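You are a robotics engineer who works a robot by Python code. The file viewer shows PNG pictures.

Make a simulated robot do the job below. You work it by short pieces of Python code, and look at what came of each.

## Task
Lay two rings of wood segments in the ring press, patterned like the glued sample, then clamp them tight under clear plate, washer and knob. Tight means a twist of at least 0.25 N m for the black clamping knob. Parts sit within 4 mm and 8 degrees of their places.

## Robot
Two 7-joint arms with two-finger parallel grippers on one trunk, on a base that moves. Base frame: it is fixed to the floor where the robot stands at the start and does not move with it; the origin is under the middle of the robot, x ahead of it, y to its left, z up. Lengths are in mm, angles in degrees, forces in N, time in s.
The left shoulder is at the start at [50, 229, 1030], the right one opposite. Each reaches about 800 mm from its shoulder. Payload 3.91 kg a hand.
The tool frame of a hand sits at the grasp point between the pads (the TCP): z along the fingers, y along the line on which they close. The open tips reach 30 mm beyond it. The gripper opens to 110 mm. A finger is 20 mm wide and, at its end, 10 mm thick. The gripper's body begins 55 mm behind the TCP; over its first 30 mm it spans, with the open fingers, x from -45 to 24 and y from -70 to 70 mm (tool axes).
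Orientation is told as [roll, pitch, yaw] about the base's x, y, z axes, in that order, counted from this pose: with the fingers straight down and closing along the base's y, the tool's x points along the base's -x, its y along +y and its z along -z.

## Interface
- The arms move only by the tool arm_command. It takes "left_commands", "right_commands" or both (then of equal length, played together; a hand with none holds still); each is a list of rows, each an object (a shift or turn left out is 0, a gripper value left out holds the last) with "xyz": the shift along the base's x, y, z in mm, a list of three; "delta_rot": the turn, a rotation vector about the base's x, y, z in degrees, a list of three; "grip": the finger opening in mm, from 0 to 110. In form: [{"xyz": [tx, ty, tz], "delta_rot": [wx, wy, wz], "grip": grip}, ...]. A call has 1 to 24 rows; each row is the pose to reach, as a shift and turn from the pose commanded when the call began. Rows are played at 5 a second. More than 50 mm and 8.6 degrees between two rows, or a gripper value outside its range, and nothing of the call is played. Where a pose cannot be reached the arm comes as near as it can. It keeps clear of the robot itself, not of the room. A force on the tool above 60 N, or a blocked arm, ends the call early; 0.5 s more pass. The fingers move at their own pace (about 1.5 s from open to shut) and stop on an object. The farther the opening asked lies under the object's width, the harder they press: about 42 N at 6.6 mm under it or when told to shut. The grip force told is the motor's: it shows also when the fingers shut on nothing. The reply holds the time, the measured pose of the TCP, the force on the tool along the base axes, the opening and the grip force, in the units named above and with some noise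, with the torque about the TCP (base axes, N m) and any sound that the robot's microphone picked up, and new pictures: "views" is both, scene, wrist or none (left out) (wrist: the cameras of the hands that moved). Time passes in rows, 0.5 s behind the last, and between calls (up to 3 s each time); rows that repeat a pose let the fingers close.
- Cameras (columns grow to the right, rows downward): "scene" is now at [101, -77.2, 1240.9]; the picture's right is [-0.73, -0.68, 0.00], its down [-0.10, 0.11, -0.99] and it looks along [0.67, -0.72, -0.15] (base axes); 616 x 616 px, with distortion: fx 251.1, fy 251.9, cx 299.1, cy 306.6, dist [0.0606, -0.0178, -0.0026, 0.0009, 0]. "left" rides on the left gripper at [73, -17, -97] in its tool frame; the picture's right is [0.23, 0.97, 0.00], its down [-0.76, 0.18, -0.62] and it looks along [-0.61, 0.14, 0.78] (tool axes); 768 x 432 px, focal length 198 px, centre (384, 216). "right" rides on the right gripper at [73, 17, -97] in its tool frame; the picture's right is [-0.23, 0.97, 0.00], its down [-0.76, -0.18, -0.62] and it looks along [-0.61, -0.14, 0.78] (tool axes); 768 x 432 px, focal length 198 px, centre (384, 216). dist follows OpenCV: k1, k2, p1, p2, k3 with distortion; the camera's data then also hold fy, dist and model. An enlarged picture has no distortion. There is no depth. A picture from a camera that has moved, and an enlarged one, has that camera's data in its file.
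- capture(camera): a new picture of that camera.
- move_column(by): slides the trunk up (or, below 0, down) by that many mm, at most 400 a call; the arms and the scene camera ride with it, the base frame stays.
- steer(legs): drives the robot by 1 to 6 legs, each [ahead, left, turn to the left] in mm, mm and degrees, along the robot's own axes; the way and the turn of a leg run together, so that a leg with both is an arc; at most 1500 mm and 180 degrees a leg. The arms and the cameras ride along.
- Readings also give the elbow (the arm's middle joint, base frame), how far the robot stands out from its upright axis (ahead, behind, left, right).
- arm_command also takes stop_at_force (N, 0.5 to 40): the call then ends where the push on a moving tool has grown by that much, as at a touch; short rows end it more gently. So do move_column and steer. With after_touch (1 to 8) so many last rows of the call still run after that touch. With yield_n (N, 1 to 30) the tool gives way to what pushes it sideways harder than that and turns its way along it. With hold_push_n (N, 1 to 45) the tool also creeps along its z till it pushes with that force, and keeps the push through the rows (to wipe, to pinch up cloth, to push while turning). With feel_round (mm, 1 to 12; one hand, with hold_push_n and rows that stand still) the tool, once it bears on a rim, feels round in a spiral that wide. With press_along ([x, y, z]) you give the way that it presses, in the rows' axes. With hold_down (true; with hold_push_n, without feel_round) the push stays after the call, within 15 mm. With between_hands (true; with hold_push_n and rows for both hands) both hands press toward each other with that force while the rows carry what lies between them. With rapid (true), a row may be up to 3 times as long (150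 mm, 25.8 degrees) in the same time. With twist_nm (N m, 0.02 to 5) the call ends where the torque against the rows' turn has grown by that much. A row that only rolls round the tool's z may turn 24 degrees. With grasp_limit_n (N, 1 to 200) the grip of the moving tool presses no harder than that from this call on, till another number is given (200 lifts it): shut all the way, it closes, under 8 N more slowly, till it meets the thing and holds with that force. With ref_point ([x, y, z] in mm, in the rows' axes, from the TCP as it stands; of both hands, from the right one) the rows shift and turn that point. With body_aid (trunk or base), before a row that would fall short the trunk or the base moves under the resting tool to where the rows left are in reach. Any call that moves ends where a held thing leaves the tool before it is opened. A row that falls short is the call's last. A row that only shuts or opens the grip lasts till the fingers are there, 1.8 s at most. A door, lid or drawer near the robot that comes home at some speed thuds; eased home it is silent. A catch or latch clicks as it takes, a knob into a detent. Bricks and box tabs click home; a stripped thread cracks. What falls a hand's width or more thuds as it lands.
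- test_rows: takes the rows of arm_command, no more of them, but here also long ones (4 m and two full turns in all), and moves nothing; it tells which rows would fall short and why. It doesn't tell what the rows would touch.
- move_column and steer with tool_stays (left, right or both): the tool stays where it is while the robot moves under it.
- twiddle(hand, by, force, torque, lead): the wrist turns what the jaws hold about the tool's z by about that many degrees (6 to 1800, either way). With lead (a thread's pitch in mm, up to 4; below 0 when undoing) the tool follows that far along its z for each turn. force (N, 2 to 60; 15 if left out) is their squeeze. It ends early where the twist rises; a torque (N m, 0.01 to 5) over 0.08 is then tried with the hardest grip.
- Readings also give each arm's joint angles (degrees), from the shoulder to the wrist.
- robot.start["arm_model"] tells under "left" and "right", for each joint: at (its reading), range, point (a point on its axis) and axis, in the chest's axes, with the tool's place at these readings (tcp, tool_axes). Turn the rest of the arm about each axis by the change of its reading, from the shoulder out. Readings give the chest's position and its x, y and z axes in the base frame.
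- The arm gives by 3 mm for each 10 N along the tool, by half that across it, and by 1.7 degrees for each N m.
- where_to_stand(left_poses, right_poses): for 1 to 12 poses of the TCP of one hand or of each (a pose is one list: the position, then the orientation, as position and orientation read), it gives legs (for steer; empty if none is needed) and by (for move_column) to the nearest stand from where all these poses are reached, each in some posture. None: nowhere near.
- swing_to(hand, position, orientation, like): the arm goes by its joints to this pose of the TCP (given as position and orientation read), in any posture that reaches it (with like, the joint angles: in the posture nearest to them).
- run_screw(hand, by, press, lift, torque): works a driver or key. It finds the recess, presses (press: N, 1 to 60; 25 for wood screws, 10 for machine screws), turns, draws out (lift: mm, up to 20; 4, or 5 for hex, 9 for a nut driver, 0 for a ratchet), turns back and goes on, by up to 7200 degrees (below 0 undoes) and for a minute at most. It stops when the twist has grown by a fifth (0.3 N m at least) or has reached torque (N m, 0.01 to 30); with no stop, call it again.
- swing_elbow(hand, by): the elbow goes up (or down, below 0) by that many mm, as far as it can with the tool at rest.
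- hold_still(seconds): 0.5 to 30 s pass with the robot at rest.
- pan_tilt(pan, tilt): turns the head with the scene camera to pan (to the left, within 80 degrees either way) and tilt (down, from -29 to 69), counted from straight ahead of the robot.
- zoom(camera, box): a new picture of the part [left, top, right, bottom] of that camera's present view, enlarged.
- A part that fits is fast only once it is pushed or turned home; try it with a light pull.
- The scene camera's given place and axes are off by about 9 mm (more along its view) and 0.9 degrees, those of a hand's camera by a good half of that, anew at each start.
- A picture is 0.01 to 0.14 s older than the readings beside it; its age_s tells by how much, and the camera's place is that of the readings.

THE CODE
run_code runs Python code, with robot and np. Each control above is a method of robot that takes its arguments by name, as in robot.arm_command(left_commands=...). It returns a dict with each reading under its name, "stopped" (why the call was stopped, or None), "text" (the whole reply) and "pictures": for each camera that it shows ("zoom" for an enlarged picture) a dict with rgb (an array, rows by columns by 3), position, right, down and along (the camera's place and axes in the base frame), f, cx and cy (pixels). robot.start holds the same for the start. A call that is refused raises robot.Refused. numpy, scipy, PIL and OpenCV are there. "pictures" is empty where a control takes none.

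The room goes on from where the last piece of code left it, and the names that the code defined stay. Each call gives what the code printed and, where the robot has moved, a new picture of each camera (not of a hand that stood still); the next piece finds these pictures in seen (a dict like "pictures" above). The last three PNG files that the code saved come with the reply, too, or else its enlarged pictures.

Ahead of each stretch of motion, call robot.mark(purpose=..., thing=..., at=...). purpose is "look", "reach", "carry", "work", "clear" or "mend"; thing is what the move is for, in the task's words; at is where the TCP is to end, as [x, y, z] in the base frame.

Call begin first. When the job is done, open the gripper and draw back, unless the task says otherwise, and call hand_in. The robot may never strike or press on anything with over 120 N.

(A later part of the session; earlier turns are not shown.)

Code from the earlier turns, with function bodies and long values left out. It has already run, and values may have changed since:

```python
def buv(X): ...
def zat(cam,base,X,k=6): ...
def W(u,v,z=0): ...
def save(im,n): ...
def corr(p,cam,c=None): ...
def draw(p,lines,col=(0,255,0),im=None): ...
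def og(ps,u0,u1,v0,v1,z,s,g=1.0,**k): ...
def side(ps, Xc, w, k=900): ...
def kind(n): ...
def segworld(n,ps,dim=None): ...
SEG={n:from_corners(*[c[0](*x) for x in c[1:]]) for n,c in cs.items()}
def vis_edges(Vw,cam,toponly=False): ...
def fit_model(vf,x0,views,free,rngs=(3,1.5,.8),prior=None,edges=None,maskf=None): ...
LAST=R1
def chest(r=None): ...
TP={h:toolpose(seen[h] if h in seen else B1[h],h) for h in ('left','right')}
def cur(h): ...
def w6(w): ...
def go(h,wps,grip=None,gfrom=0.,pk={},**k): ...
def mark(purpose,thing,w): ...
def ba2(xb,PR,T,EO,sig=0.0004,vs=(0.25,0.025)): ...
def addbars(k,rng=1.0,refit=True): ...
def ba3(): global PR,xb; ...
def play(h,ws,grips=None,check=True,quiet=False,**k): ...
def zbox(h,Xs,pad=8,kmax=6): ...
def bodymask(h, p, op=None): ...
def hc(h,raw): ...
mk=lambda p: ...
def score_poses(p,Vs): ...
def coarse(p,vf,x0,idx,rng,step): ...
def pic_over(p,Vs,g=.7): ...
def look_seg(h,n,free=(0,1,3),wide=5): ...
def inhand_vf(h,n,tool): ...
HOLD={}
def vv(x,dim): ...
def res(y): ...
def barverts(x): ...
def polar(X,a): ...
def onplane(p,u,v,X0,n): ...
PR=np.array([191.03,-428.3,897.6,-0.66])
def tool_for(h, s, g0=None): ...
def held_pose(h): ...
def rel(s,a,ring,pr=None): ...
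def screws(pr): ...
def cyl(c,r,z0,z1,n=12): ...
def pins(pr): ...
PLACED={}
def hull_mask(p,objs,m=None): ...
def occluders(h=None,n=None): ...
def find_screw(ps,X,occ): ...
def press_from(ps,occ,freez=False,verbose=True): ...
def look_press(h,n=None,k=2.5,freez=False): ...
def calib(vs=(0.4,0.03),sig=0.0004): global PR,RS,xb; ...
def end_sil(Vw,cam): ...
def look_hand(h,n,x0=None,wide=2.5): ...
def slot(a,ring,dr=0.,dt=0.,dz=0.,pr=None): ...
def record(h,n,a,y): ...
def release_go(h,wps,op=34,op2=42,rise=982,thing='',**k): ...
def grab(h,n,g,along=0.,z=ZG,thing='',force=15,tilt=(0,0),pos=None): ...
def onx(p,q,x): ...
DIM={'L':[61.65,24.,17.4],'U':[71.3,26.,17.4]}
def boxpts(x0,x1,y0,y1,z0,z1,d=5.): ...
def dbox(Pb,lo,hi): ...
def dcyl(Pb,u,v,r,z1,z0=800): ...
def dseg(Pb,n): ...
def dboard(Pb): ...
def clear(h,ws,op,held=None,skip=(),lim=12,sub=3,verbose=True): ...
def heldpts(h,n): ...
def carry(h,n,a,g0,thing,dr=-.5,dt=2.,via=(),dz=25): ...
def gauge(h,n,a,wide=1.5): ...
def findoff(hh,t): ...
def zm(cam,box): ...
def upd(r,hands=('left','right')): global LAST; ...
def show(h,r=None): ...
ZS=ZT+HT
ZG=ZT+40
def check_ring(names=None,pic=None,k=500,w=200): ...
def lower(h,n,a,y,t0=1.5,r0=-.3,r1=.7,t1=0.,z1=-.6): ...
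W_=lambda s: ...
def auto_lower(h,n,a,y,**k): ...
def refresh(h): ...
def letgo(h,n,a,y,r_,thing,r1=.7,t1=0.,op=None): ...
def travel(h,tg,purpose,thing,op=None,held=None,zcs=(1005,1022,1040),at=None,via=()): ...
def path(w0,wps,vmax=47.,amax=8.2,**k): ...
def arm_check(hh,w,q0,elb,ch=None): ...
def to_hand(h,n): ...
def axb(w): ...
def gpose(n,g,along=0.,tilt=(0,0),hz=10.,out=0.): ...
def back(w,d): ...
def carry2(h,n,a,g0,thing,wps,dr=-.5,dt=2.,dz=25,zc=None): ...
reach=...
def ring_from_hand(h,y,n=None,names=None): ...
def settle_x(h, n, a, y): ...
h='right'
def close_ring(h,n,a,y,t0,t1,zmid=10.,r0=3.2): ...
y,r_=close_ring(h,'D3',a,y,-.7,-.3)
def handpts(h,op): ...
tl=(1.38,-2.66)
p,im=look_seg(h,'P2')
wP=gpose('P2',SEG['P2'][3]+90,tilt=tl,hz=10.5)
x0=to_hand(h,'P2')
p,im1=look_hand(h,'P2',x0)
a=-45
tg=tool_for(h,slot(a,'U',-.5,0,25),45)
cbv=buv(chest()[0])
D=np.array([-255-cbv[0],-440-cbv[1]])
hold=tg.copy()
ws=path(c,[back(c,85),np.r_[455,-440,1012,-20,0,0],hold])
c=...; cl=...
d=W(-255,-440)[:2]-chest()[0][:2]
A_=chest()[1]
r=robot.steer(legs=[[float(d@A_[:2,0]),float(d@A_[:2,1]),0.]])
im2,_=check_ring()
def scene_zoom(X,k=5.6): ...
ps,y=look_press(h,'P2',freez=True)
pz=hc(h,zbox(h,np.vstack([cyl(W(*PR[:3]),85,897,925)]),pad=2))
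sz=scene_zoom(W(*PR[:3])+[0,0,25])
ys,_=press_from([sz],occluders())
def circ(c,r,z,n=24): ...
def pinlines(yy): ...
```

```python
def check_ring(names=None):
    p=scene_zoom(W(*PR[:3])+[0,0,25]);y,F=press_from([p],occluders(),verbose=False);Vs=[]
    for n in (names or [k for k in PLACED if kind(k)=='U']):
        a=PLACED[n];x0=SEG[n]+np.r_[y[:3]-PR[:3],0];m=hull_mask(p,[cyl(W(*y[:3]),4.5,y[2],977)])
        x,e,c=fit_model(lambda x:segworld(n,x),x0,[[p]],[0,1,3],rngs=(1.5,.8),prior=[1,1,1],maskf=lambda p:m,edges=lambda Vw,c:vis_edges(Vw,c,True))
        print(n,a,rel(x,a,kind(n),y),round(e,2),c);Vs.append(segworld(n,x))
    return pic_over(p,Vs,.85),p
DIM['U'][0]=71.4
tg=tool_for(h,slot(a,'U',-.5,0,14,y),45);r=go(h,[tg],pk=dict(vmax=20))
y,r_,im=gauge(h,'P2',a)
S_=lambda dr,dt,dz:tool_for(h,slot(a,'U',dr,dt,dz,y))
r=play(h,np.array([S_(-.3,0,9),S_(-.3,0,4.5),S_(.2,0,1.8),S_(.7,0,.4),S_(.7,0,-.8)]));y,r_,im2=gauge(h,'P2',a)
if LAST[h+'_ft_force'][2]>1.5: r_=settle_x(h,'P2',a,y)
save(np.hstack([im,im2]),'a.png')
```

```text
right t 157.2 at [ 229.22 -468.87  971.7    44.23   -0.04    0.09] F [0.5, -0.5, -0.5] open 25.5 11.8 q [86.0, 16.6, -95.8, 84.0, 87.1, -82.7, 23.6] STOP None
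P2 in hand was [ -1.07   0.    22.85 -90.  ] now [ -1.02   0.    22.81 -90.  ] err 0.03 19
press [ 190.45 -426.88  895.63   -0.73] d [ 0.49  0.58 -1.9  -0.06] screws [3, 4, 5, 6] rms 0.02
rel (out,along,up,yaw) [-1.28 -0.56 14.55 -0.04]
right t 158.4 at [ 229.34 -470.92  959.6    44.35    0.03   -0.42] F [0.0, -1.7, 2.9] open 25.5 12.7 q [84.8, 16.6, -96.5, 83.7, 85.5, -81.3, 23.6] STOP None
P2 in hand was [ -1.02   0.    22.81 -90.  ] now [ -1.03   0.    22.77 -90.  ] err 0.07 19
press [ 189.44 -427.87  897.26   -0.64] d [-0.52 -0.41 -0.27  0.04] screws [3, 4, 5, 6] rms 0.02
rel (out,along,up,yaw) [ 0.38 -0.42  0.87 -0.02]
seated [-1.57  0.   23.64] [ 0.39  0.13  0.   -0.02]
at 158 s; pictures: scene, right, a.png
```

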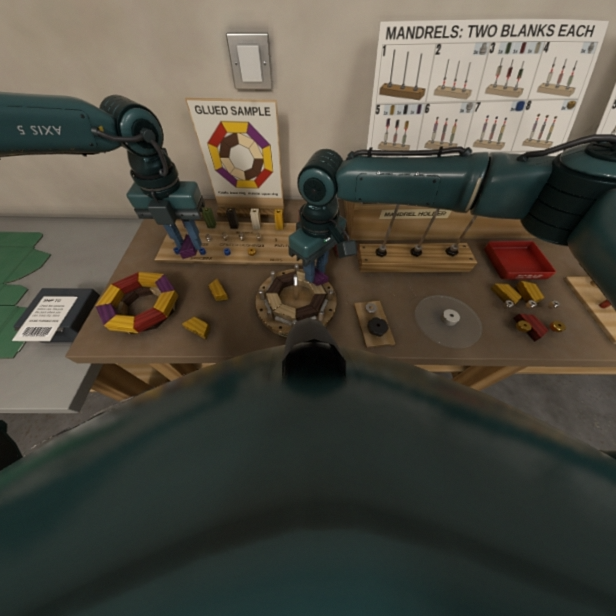

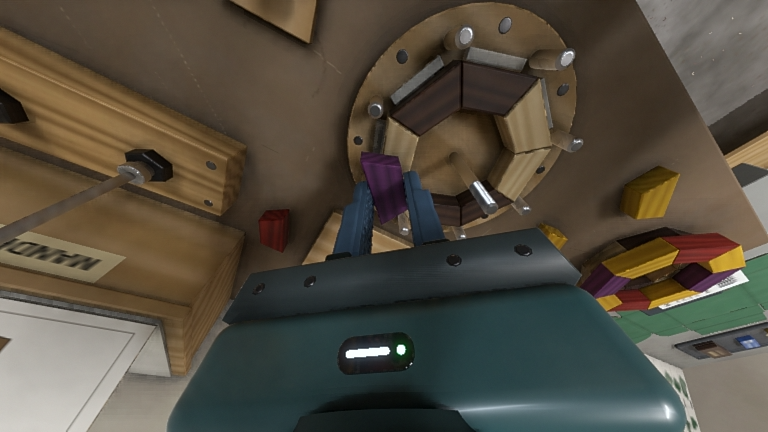

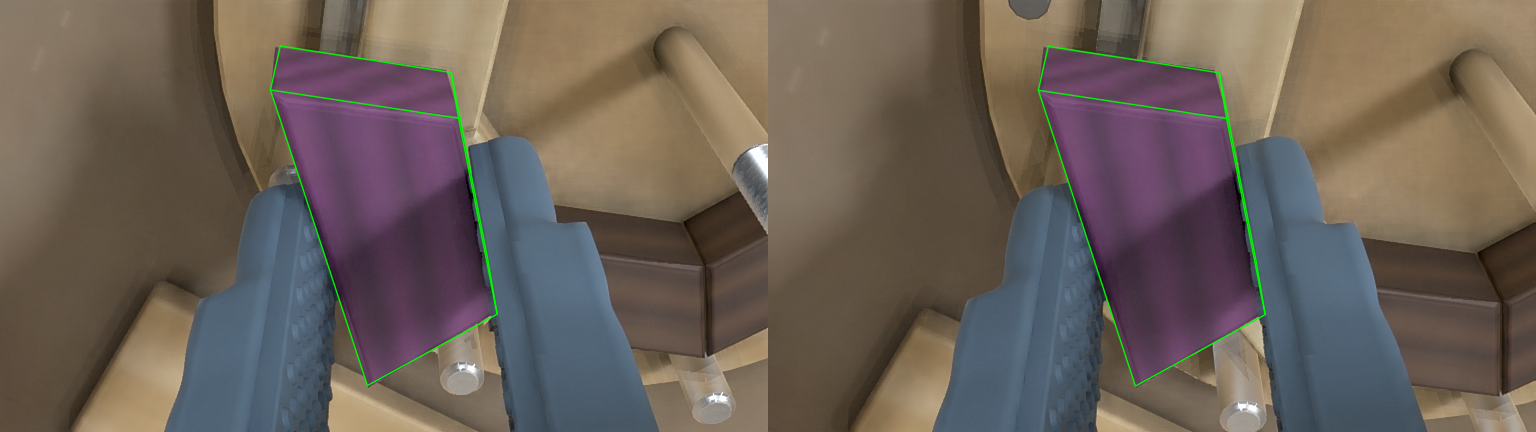

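```python
letgo(h,'P2',a,y,r_,'purple wood segment',r1=r_[0],t1=r_[1]);SEG['P2']=slot(a,'U',.8,0.1)
for k_ in('Y3','Y4','R2'): SEG[k_][:2]+=[0.3,1.2]
r=reach(h,'Y3',SEG['Y3'][3]-90,'yellow wood segment',op=37,hz=10.5,via=[(215,-700,30)])
p,im=look_seg(h,'Y3');save(im,'a.png');im2,_=check_ring();save(im2,'b.png')
```

```text
right t 159.4 at [ 229.28 -471.56  959.8    44.33   -0.01   -0.15] F [0.1, 0.1, 0.2] open 35.7 0.1 q [84.7, 16.6, -96.3, 83.6, 85.8, -81.6, 23.4] STOP None
reach at 1004.7999999999998 {} 13 | at grip {'bush': 11.0, 'Y4': 8.1}
right t 163.1 at [ 203.55 -903.18  952.8    17.28    0.08   -0.03] F [0.2, -0.4, 0.2] open 37.7 0.1 q [84.1, 71.4, -97.1, 85.4, 89.2, -77.2, -2.9] STOP None
Y3 was [ 202.6  -904.01  899.23  107.38] now [ 203.25 -903.85  898.23  107.27] err 0.06 92
P2 -45 [ 1.34 -0.17  0.   -0.25] 0.14 50
at 163 s; pictures: scene, right, a.png, b.png
```

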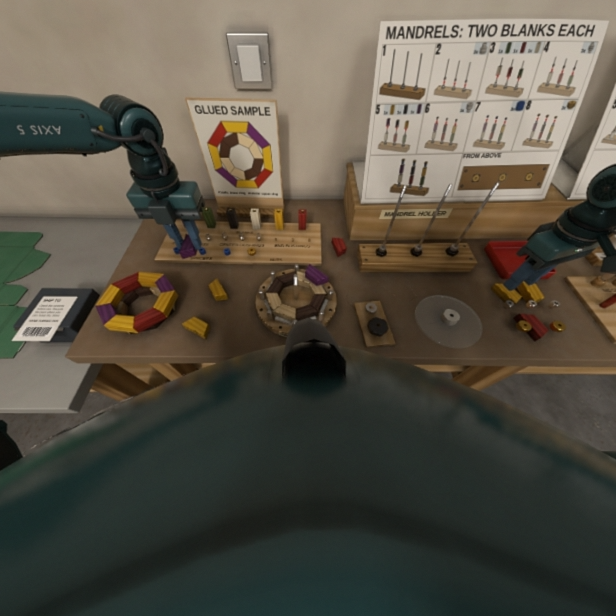

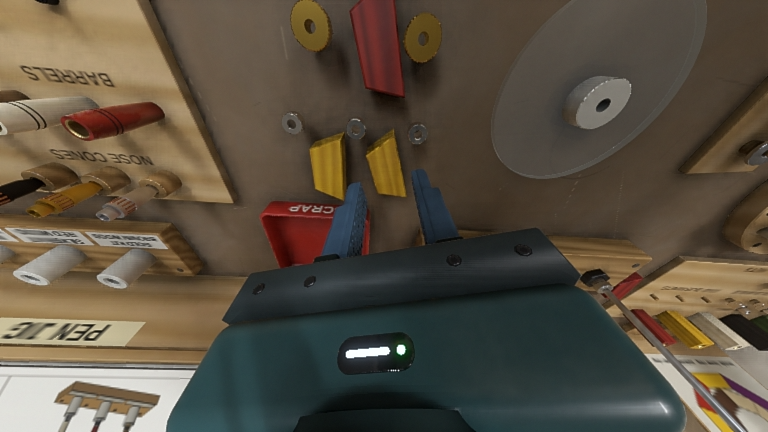

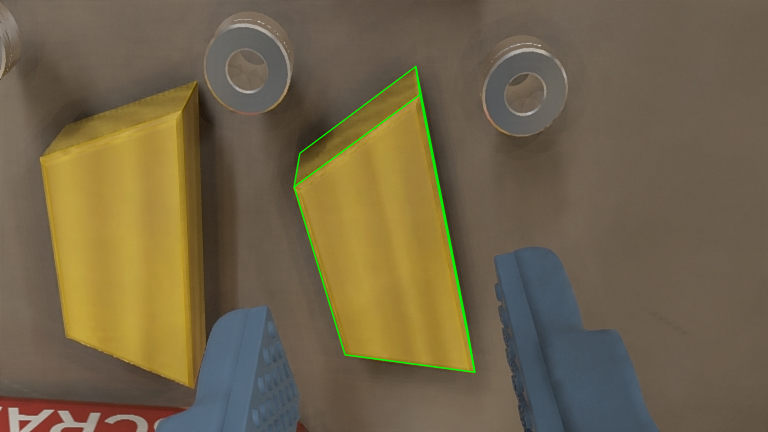

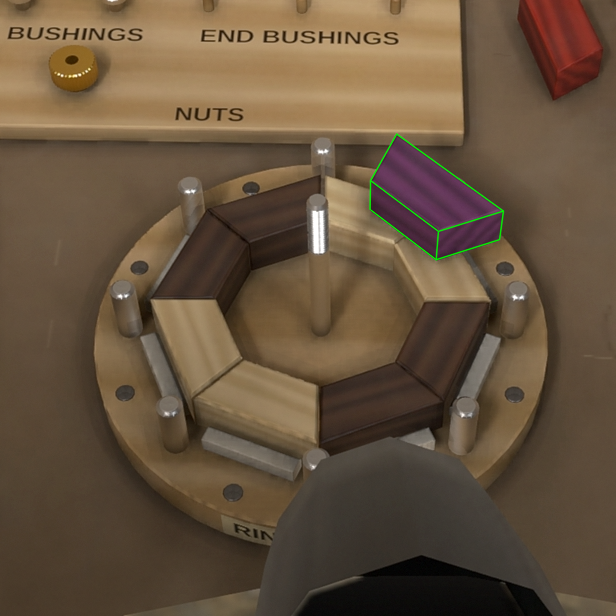

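```python
def carry(h,n,a,g0,thing,dr=-.5,dt=-2.,via=(),dz=25,turn0=0.):
    c=cur(h);ring=kind(n);tg=tool_for(h,slot(a,ring,dr,dt,dz),g0);dg=tg[3]-c[3]
    for zc in (tg[2]+14,1015,1034,1046):
        up=c.copy();up[2]=c[2]+38;up2=c+(tg-c)*.08;up2[2]=zc;up2[3]=c[3]+dg*turn0 if turn0 else up2[3];ov=tg.copy();ov[2]=zc;mids=[np.r_[v[:2],zc,v[2],c[4:]*.5+tg[4:]*.5] for v in via]
        ws=path(c,[up,up2]+mids+[ov,tg],ease=(1.2,2.2));cl=clear(h,ws[ws[:,2]>c[2]+25],27,heldpts(h,n),skip=[n],verbose=False,lim=14)
        oth=[v for k,v in cl.items() if k not in PLACED and k!='pins']
        if min([99]+oth)>=10 and min([99]+list(cl.values()))>2.5: break
    else: raise Exception(cl)
    print('carry at',zc,cl,len(ws));mark('carry',thing,tool_for(h,slot(a,ring),g0))
    if len(ws)>24:
        k=len(ws)//2;play(h,ws[:k]);ws=ws[k:]
    return play(h,ws)
r=grab(h,'Y3',SEG['Y3'][3]-90,z=ZG+.7,thing='yellow wood segment');assert 24<r[h+'_opening']<27.5
p,im1=look_hand(h,'Y3',to_hand(h,'Y3'))
a=-90;r=carry(h,'Y3',a,180,'yellow wood segment',via=[(175,-690,100)],turn0=.1);y,r_,im=gauge(h,'Y3',a);save(np.hstack([im1,im]),'a.png')
```

```text
right t 165.5 at [ 203.16 -903.31  921.1    17.17   -0.     -0.02] F [-0.2, 0.2, -0.1] open 25.3 12.2 q [80.3, 69.8, -97.8, 83.1, 88.6, -72.9, -3.3] STOP None
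Y3 in hand was [ 0.08  0.   22.87 90.  ] now [ 1.82  0.   22.14 90.  ] err 0.03 16
carry at 997.3723523958683 {'P2': 5.4} 23
right t 170.5 at [ 186.85 -485.55  982.9   179.62    0.08   -0.16] F [0.1, 0.5, 0.6] open 25.3 12.6 q [87.9, 22.6, -96.5, 97.3, 87.0, -82.9, -104.3] STOP None
Y3 in hand was [ 1.82  0.   22.14 90.  ] now [ 1.91  0.   22.   90.  ] err 0.03 20
press [ 189.77 -427.38  897.64   -0.64] d [-0.19  0.08  0.11  0.03] screws [0, 1, 6, 7] rms 0.02
rel (out,along,up,yaw) [-0.24 -0.3  24.56  0.27]
at 171 s; pictures: scene, right, a.png
```

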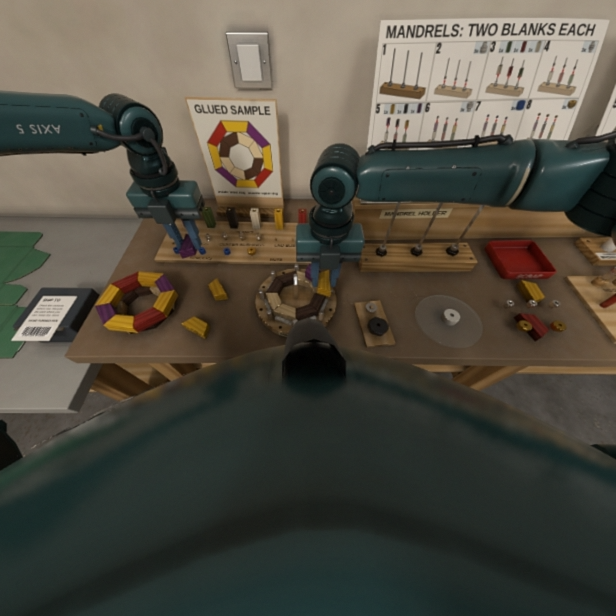

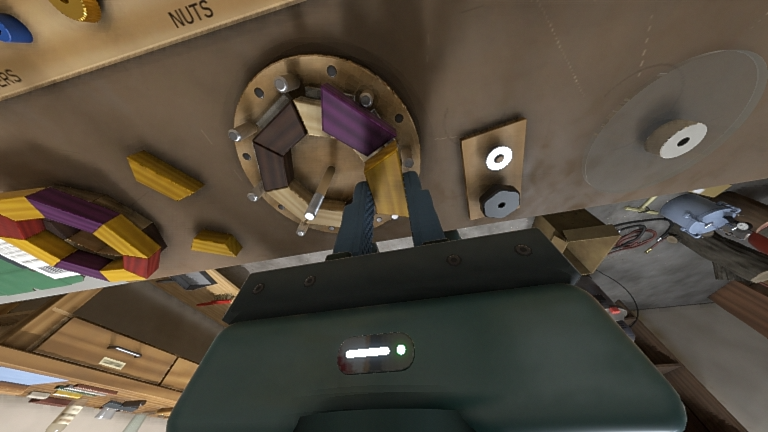

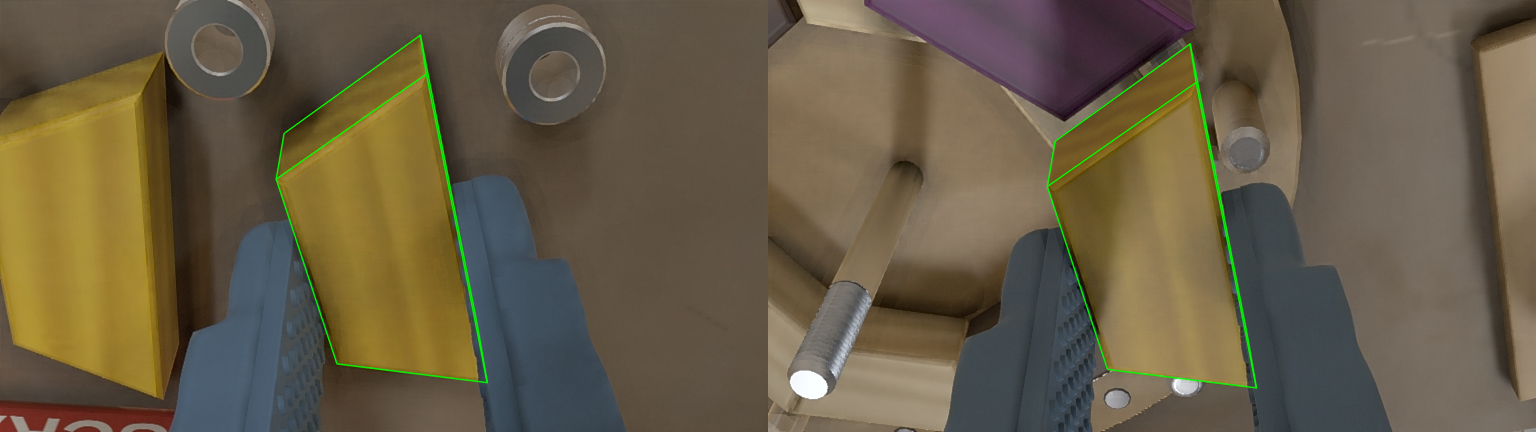

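```python
def place(h,n,a,y,t0=-2.2,t1=-.1):
    y,r_,im,ok=auto_lower(h,n,a,y,t0=t0,t1=t1,z1=-.8,r1=.8)
    if LAST[h+'_ft_force'][2]>1.5 and abs(r_[2])<1.6: r_=settle_x(h,n,a,y)
    print('ok',ok);return y,r_,im,ok
y,r_,im,ok=place(h,'Y3',a,y);save(im,'a.png')
wR=gpose('R2',SEG['R2'][3],hz=8.5,out=8);clear(h,np.array([back(wR,36),wR]),67,skip=['R2'],lim=25)
```

```text
right t 172.0 at [ 186.61 -484.99  959.3   179.45    0.16   -0.14] F [-0.6, -0.9, 3.1] open 25.3 12.8 q [85.5, 22.3, -97.8, 96.5, 84.5, -80.9, -104.4] STOP None
Y3 in hand was [ 1.91  0.   22.   90.  ] now [ 1.87  0.   22.   90.  ] err 0.01 14
press [ 189.64 -426.87  897.52   -0.74] d [-0.32  0.59 -0.01 -0.07] screws [0, 1, 6, 7] rms 0.03
rel (out,along,up,yaw) [-0.32 -0.35  1.09  0.2 ]
seated [ 0.93  0.   23.09] [-0.31 -1.29 -0.    0.2 ]
ok True
clearance {'nuts': 22.9, 'bush': 2.6, 'Y3': 8.1}
at 172 s; pictures: scene, right, a.png
```

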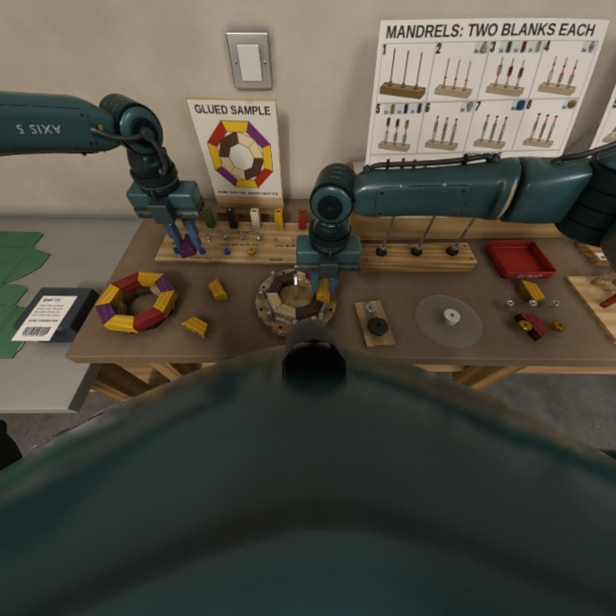

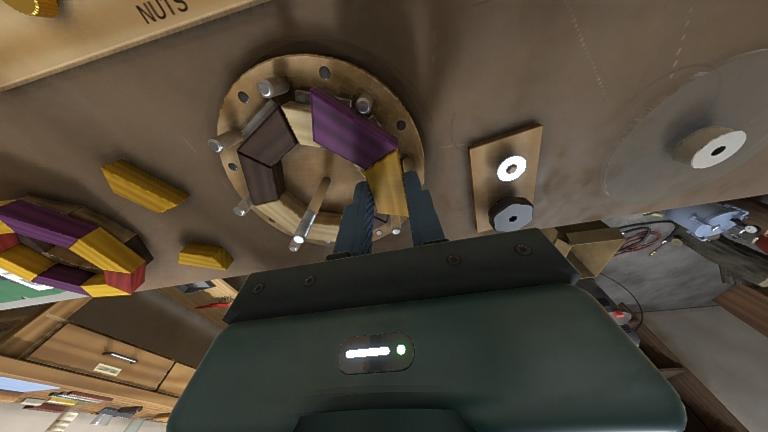

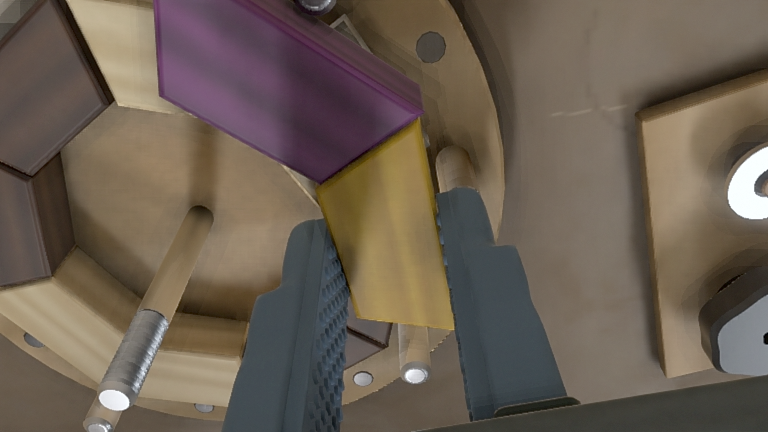

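```python
letgo(h,'Y3',a,y,r_,'yellow wood segment',r1=.8,t1=-.7)
wR=gpose('R2',SEG['R2'][3],hz=8.5,out=7,along=.7)
r=reach(h,'R2',None,'red wood segment',op=67,w=wR,via=[(150,-700,140)],lim=8)
p,im=look_seg(h,'R2');save(im,'a.png');im2,_=check_ring();save(im2,'b.png')
pn=hc(h,zbox(h,np.vstack([cyl(W(130,-915),60,900,900)])));save(og([pn],60,190,-980,-850,906,7),'c.png')
```

```text
right t 173.3 at [ 187.32 -487.03  961.    179.45    0.18   -0.22] F [0.2, 0.0, -0.2] open 35.6 0.1 q [85.6, 22.6, -97.7, 96.7, 84.6, -81.0, -104.5] STOP None
reach at 1005.9999999999999 {} 13 | at grip {'bush': 3.4}
right t 176.2 at [ 116.29 -909.32  950.4   104.55    0.26    0.07] F [-0.5, -0.6, 0.0] open 67.3 0.0 q [80.6, 86.9, -95.7, 103.6, 86.1, -75.4, -87.2] STOP None
R2 was [ 120.38 -915.49  899.2   104.77] now [ 119.27 -915.06  898.23  104.74] err 0.08 81
P2 -45 [ 1.24 -0.29  0.   -0.07] 0.12 48
Y3 -90 [-0.08 -0.07  0.    0.3 ] 0.08 49
at 176 s; pictures: scene, right, a.png, b.png, c.png
```

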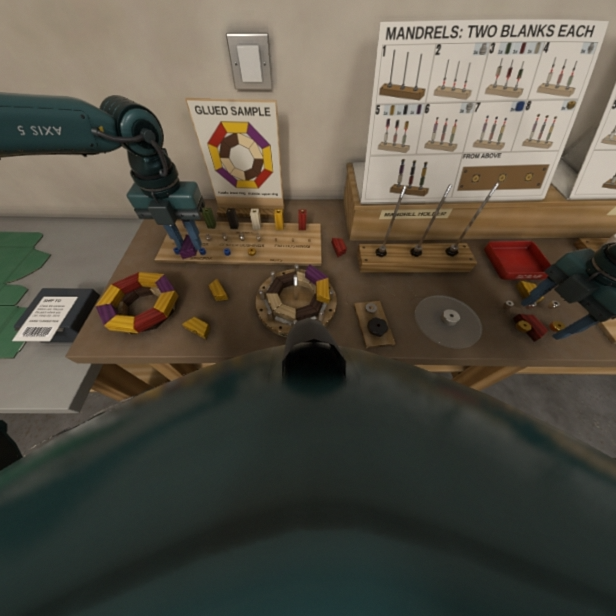

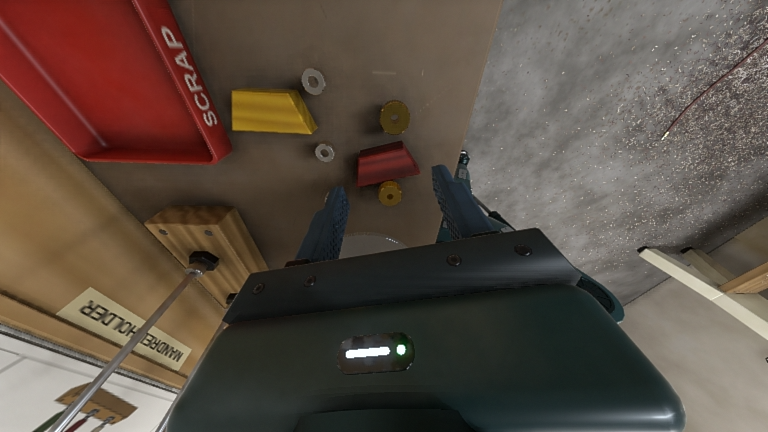

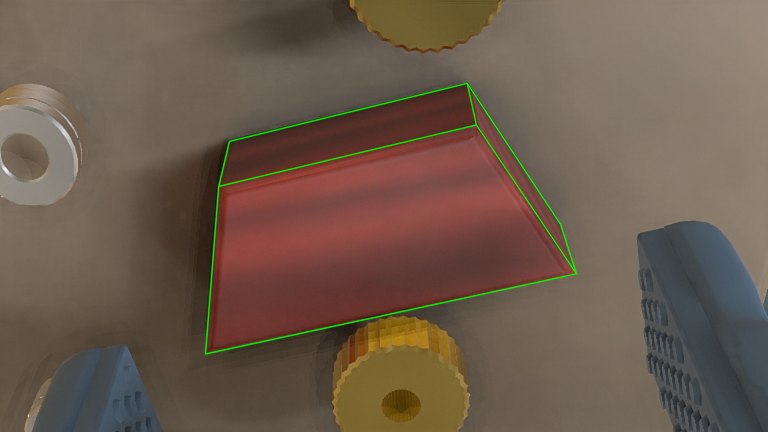

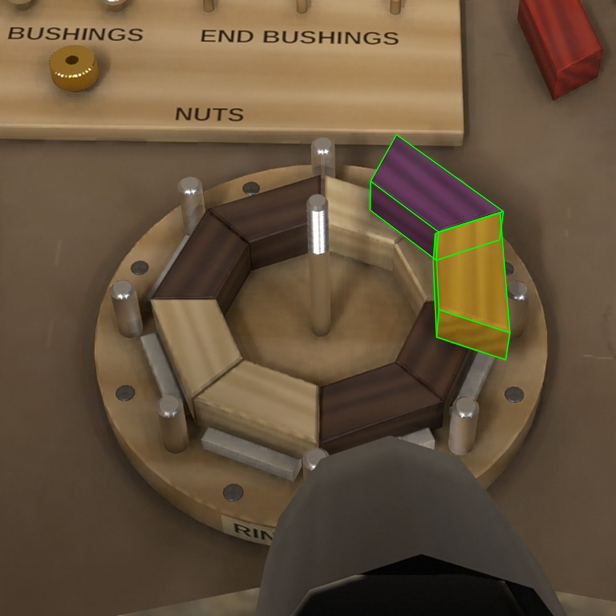

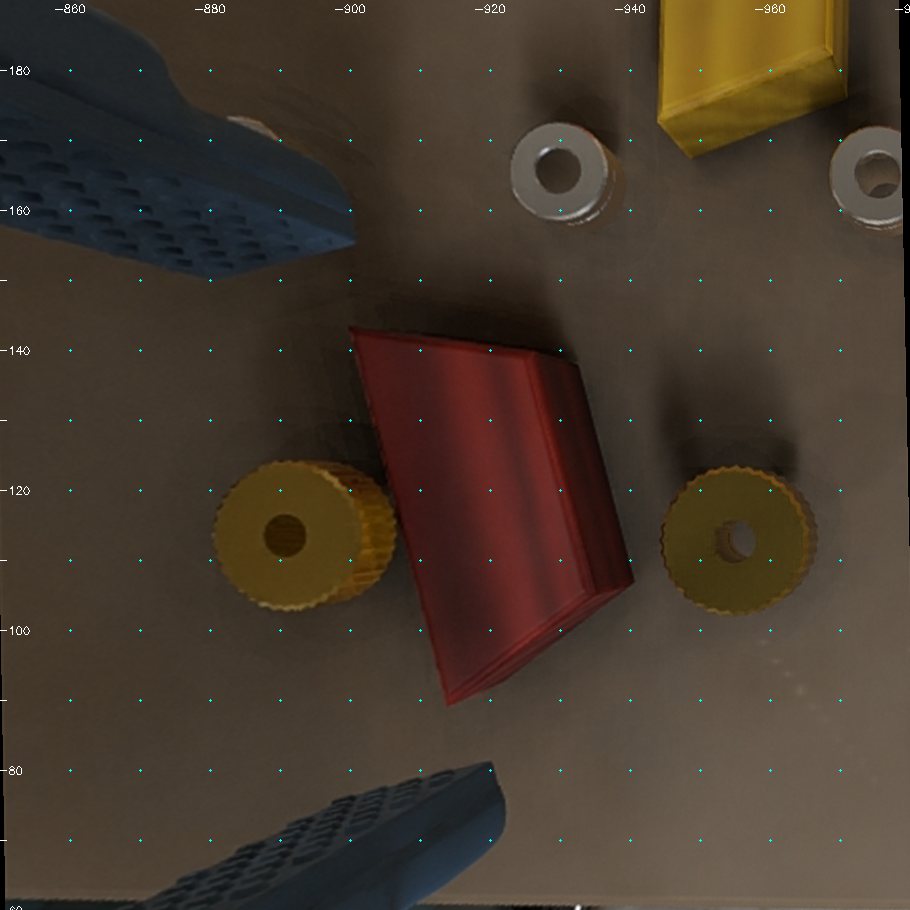

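```python
wR=gpose('R2',SEG['R2'][3],hz=8.5,out=7,along=.7)
r=grab(h,'R2',None,thing='red wood segment',pos=wR);assert 56<r[h+'_opening']<60
HOLD[h]=to_hand(h,'R2');HOLD[h][1]=0;print(HOLD[h]);c=cur(h)
sD=np.array([228,-880,ZS,112.]);tg=tool_for(h,sD,112);tg[2]=c[2];SEG['R2']=np.array([3000,3000,0,0.])
ws=path(c,[c+[.3,-1,42,0,0,0],tg+[0,0,42,0,0,0],tg+[0,0,8,0,0,0]],vmax=30,blend=14)
clear(h,np.vstack([ws[1:],tg]),68,heldpts(h,'R2'),lim=20)
mark('carry','red wood segment',tg);r=play(h,ws)
vf=inhand_vf(h,'R2',TP[h]);p=hc(h,zbox(h,vf(HOLD[h]),pad=14))
x,e,m=fit_model(vf,HOLD[h],[[p]],[0,1,2,5],rngs=(2,1,.7),maskf=mk,prior=[2,1,1,5]);print(HOLD[h],x,e,m);save(pic_over(p,[vf(x)]),'a.png')
```

```text
right t 178.4 at [ 119.28 -908.25  920.1   104.64    0.02    0.1 ] F [-0.3, 0.3, 0.3] open 58.3 12.6 q [77.1, 84.9, -97.5, 101.4, 84.7, -70.3, -86.9] STOP None
[  6.6    0.    21.87 179.89   0.     0.  ]
clearance {'holder': 12.2, 'nuts': 13.6, 'bush': 6.2}
right t 180.5 at [ 224.58 -874.01  927.5   111.99   -0.1    -0.03] F [0.2, 0.0, -0.2] open 58.3 12.2 q [76.9, 65.3, -92.2, 82.1, 86.3, -75.3, -94.4] STOP None
[  6.6    0.    21.87 179.89   0.     0.  ] [  6.71   0.09  20.11 179.89   0.     2.08] 0.05506157599999334 80
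at 180 s; pictures: scene, right, a.png
```

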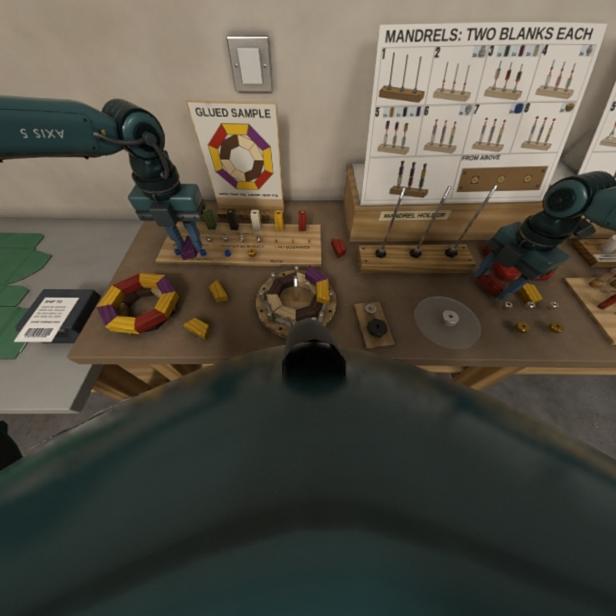

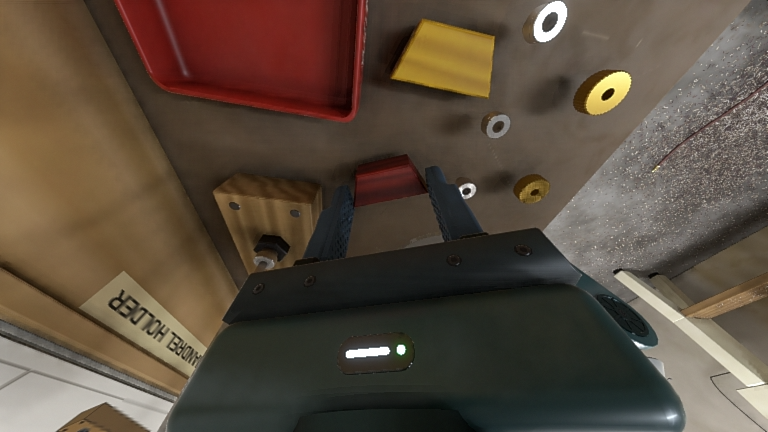

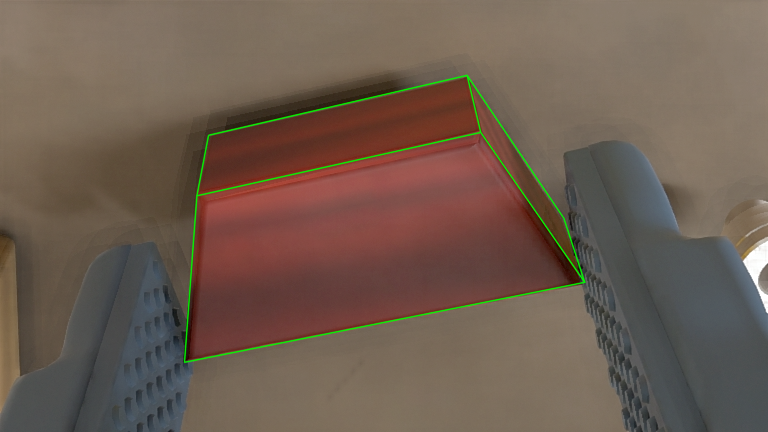

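```python
c=cur(h);dn=c+[0,0,-8.3,0,0,0]
r=play(h,np.array([c+[0,0,-5.5,0,0,0],dn,dn,dn]),[None,None,None,67],check=False)
SEG['R2']=held_pose(h);SEG['R2'][2]=ZS;print(SEG['R2'])
w=gpose('R2',SEG['R2'][3]-90,hz=10.5);tg=back(w,30);c=cur(h)
ws=path(c,[c+[0,0,30,0,0,0],tg],blend=12);clear(h,ws[1:],67,lim=15);mark('reach','red wood segment',w)
r=play(h,ws,[None]*3+[40]*(len(ws)-3));p,im=look_seg(h,'R2');save(im,'a.png')
```

```text
right t 181.5 at [ 225.34 -873.53  918.9   111.94   -0.11   -0.01] F [-0.3, 1.3, 0.6] open 67.0 0.0 q [75.9, 64.8, -92.3, 81.3, 86.1, -74.2, -94.6] STOP None
[ 227.81 -879.7   898.23  112.05]
clearance {'scrap': 13.7}
right t 184.6 at [ 228.19 -881.91  949.5    22.16    0.25   -0.1 ] F [-0.4, 0.8, 0.4] open 39.5 0.1 q [79.4, 66.1, -91.2, 81.7, 87.5, -78.4, -6.1] STOP None
R2 was [ 227.81 -879.7   898.23  112.05] now [ 228.36 -881.57  898.23  111.14] err 0.02 91
at 185 s; pictures: scene, right, a.png
```

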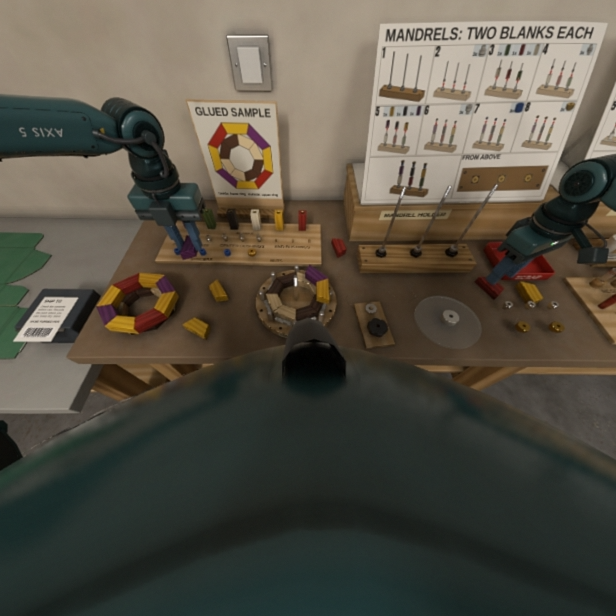

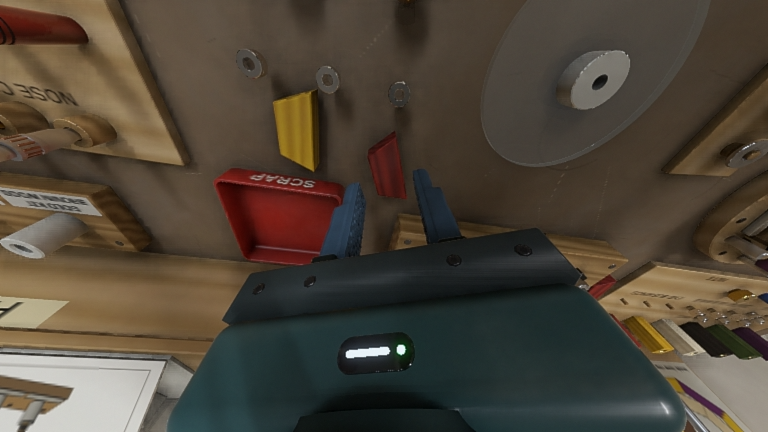

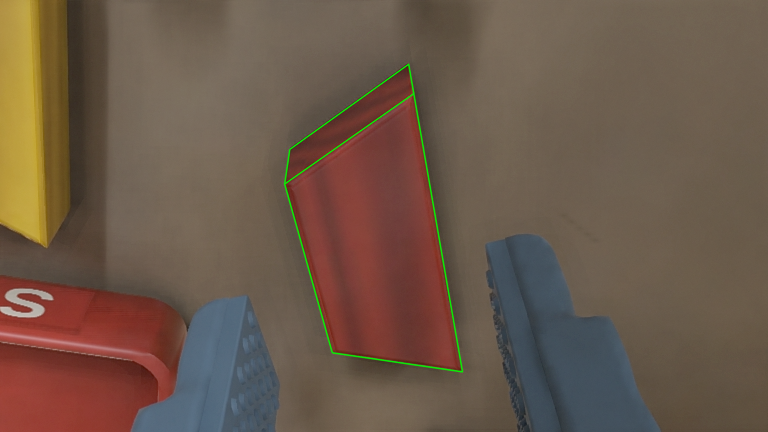

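```python
r=grab(h,'R2',SEG['R2'][3]-90,z=ZG+.7,thing='red wood segment');assert 24<r[h+'_opening']<27.5
p,im1=look_hand(h,'R2',to_hand(h,'R2'))
a=-135;r=carry(h,'R2',a,135,'red wood segment',turn0=.1);y,r_,im=gauge(h,'R2',a);save(np.hstack([im1,im]),'a.png')
im,p=ring_from_hand(h,y,'R2',['P2','Y3']);save(im,'b.png')
```

```text
right t 187.0 at [ 227.5  -880.09  920.9    21.3    -0.15   -0.08] F [-0.4, 0.1, 0.1] open 25.3 12.1 q [76.0, 64.7, -91.8, 79.9, 86.4, -74.7, -5.2] STOP None
R2 in hand was [-0.25  0.   22.67 90.  ] now [ 0.22  0.   21.01 90.  ] err 0.02 20
carry at 996.2439012843196 {'Y3': 5.2} 17
right t 190.9 at [ 145.93 -466.92  983.1   134.14   -0.14    0.03] F [0.6, -0.5, -0.1] open 25.3 12.2 q [85.5, 21.0, -94.2, 103.9, 84.5, -85.6, -50.6] STOP None
R2 in hand was [ 0.22  0.   21.01 90.  ] now [ 0.28  0.   20.96 90.  ] err 0.05 20
press [ 189.4  -427.71  898.02   -0.62] d [-0.56 -0.25  0.49  0.05] screws [0, 5, 6] rms 0.06
rel (out,along,up,yaw) [ 0.14 -2.07 25.42 -0.24]
P2 -45 [ 1.   -0.4   0.   -0.12] 0.14 50
Y3 -90 [-0.09 -0.68  0.    0.17] 0.07 51
at 191 s; pictures: scene, right, a.png, b.png
```

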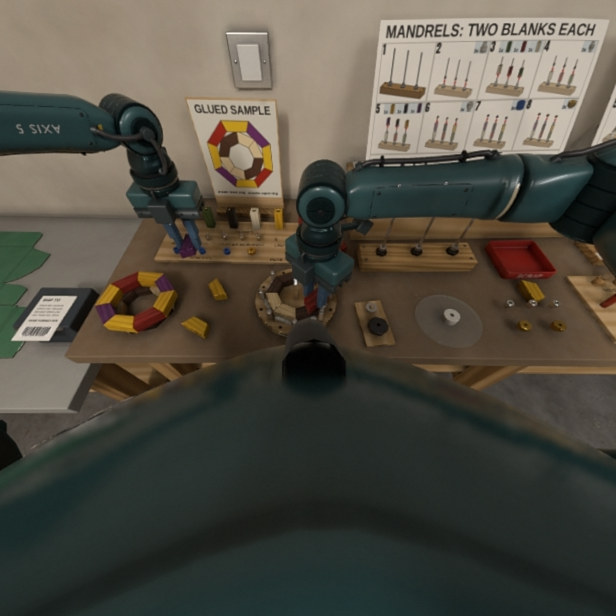

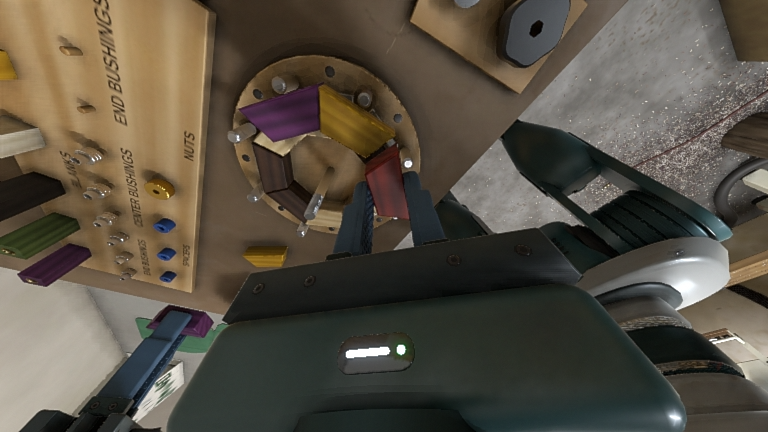

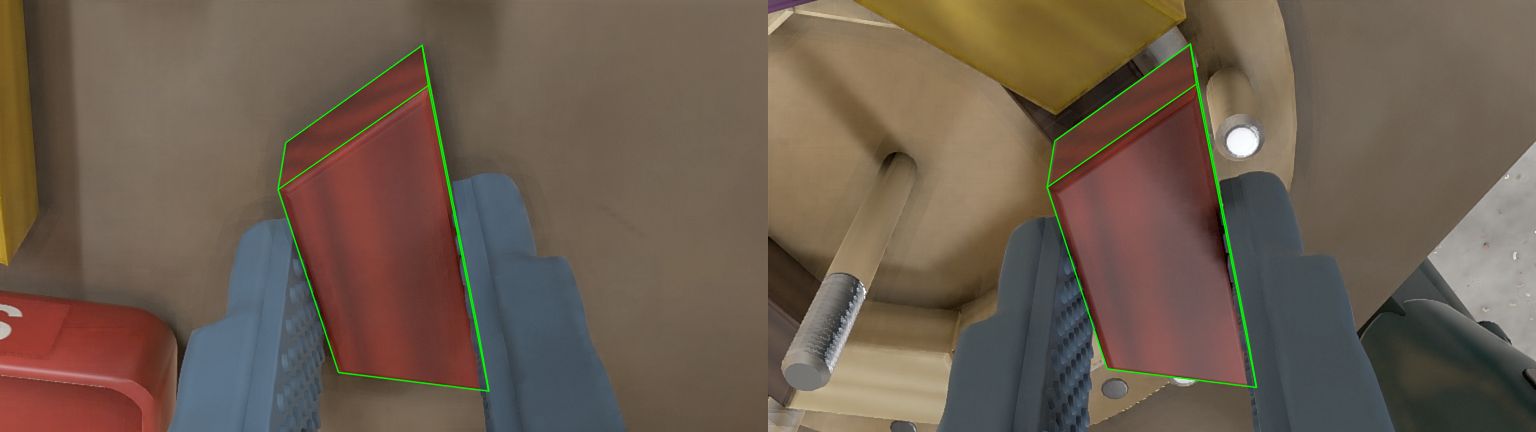

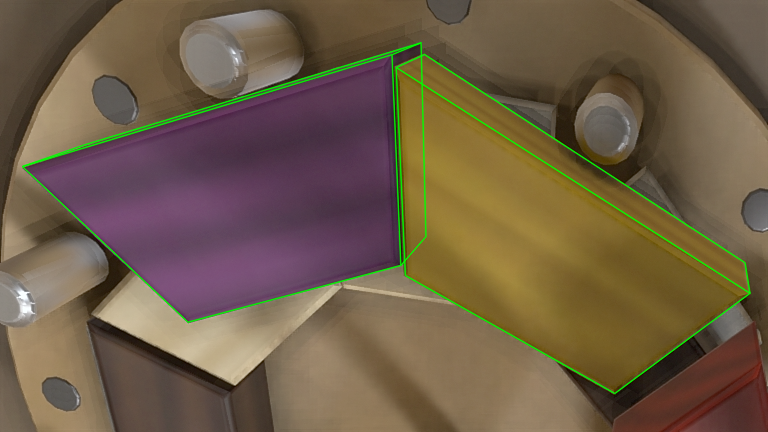

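```python
DIM['U'][0]=71.65;HOLD[h][2]+=.7;p,_=look_hand(h,'R2')
y,r_,im,ok=place(h,'R2',a,y,t0=-2.4,t1=-.4);save(im,'a.png')
if ok:
    letgo(h,'R2',a,y,r_,'red wood segment',r1=.7,t1=-.4)
    r=reach(h,'Y4',SEG['Y4'][3]-90,'yellow wood segment',op=38,hz=10.5,lim=8)
    p,im=look_seg(h,'Y4');save(im,'b.png');im2,_=check_ring();save(im2,'c.png')
```

```text
R2 in hand was [ 0.28  0.   21.66 90.  ] now [-0.05  0.   21.52 90.  ] err 0.07 20
right t 192.4 at [ 149.62 -466.94  957.3   134.51   -0.12   -0.05] F [-1.4, -0.6, 2.6] open 25.3 12.7 q [83.1, 20.9, -95.8, 102.8, 81.8, -83.5, -51.6] STOP None
R2 in hand was [-0.05  0.   21.52 90.  ] now [-0.23  0.   21.52 90.  ] err 0.02 12
press [ 190.95 -426.75  897.06   -0.61] d [ 0.99  0.71 -0.47  0.06] screws [0, 3, 5, 6, 7] rms 0.05
rel (out,along,up,yaw) [-0.99 -0.38  0.02  0.13]
seated [-0.23  0.   21.54] [-0.99 -0.38  0.    0.13]
ok False
at 192 s; pictures: scene, right, a.png
```

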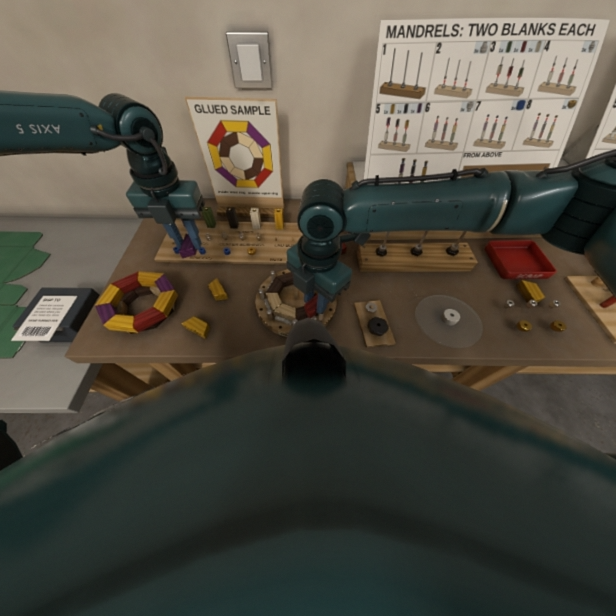

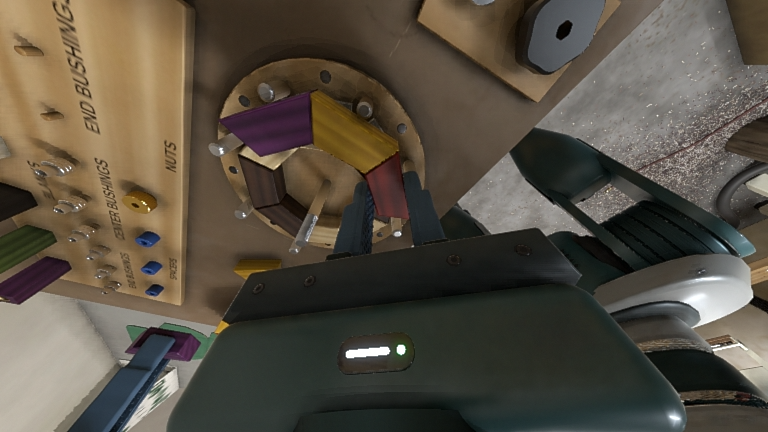

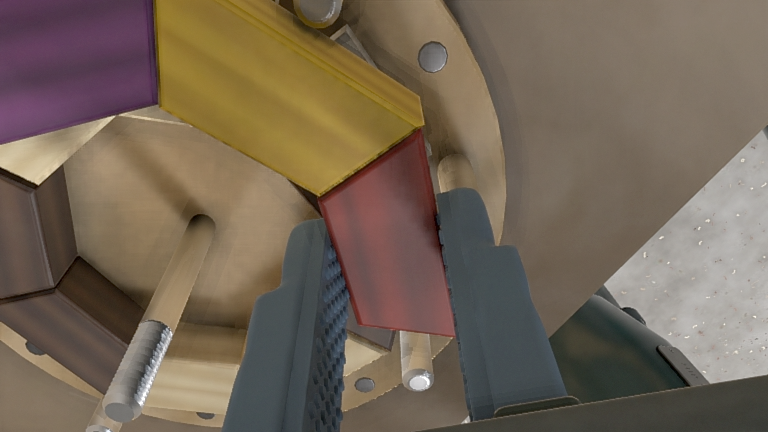

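```python
def letgo(h,n,a,y,r_,thing,r1=.7,t1=0.,op=None):
    ring=kind(n);op=op or DIM[ring][1]+9;c=cur(h);w=c.copy();d=slot(a,ring,r1,t1,0,y)[:3]-held_pose(h)[:3];fz=LAST[h+'_ft_force'][2]
    if fz>1.5 or d[2]>-.8: d[2]=0
    fix=np.hypot(*d[:2])>.55 or d[2]<0
    if fix: w[:3]+=d+[0,0,.25*max(fz-.5,0)]
    mark('clear',thing,c+[0,0,60,0,0,0])
    ws,gr=([w,w],[None,None]) if fix else ([],[])
    r=play(h,np.array(ws+[w,w+[0,0,2,0,0,0]]),gr+[op,op],check=False)
    SEG[n]=slot(a,ring,r1,t1,0);PLACED[n]=a;return r
letgo(h,'R2',a,y,r_,'red wood segment',r1=.8,t1=-.4)
r=reach(h,'Y4',SEG['Y4'][3]-90,'yellow wood segment',op=38,hz=10.5,lim=8)
p,im=look_seg(h,'Y4');save(im,'b.png');im2,_=check_ring();save(im2,'c.png')
```

```text
right t 193.7 at [ 147.7  -469.7   958.4   134.48   -0.04    0.06] F [-0.5, 0.1, -0.4] open 35.4 0.1 q [83.1, 21.3, -95.7, 103.3, 81.8, -83.6, -51.5] STOP None
reach at 1003.3999999999999 {} 20 | at grip {}
right t 198.1 at [ 204.19 -955.18  954.7    -1.28   -0.27    0.16] F [0.3, -0.7, -0.2] open 38.4 0.1 q [79.3, 72.2, -90.8, 76.6, 89.0, -78.7, 6.0] STOP None
Y4 was [ 205.31 -955.35  899.3    88.67] now [ 205.28 -955.    898.23   88.72] err 0.06 92
P2 -45 [ 1.22 -0.1   0.   -0.12] 0.07 51
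Y3 -90 [ 0.21  0.63  0.   -0.24] 0.1 50
R2 -135 [0.19 0.8  0.   0.1 ] 0.08 51
at 198 s; pictures: scene, right, b.png, c.png
```

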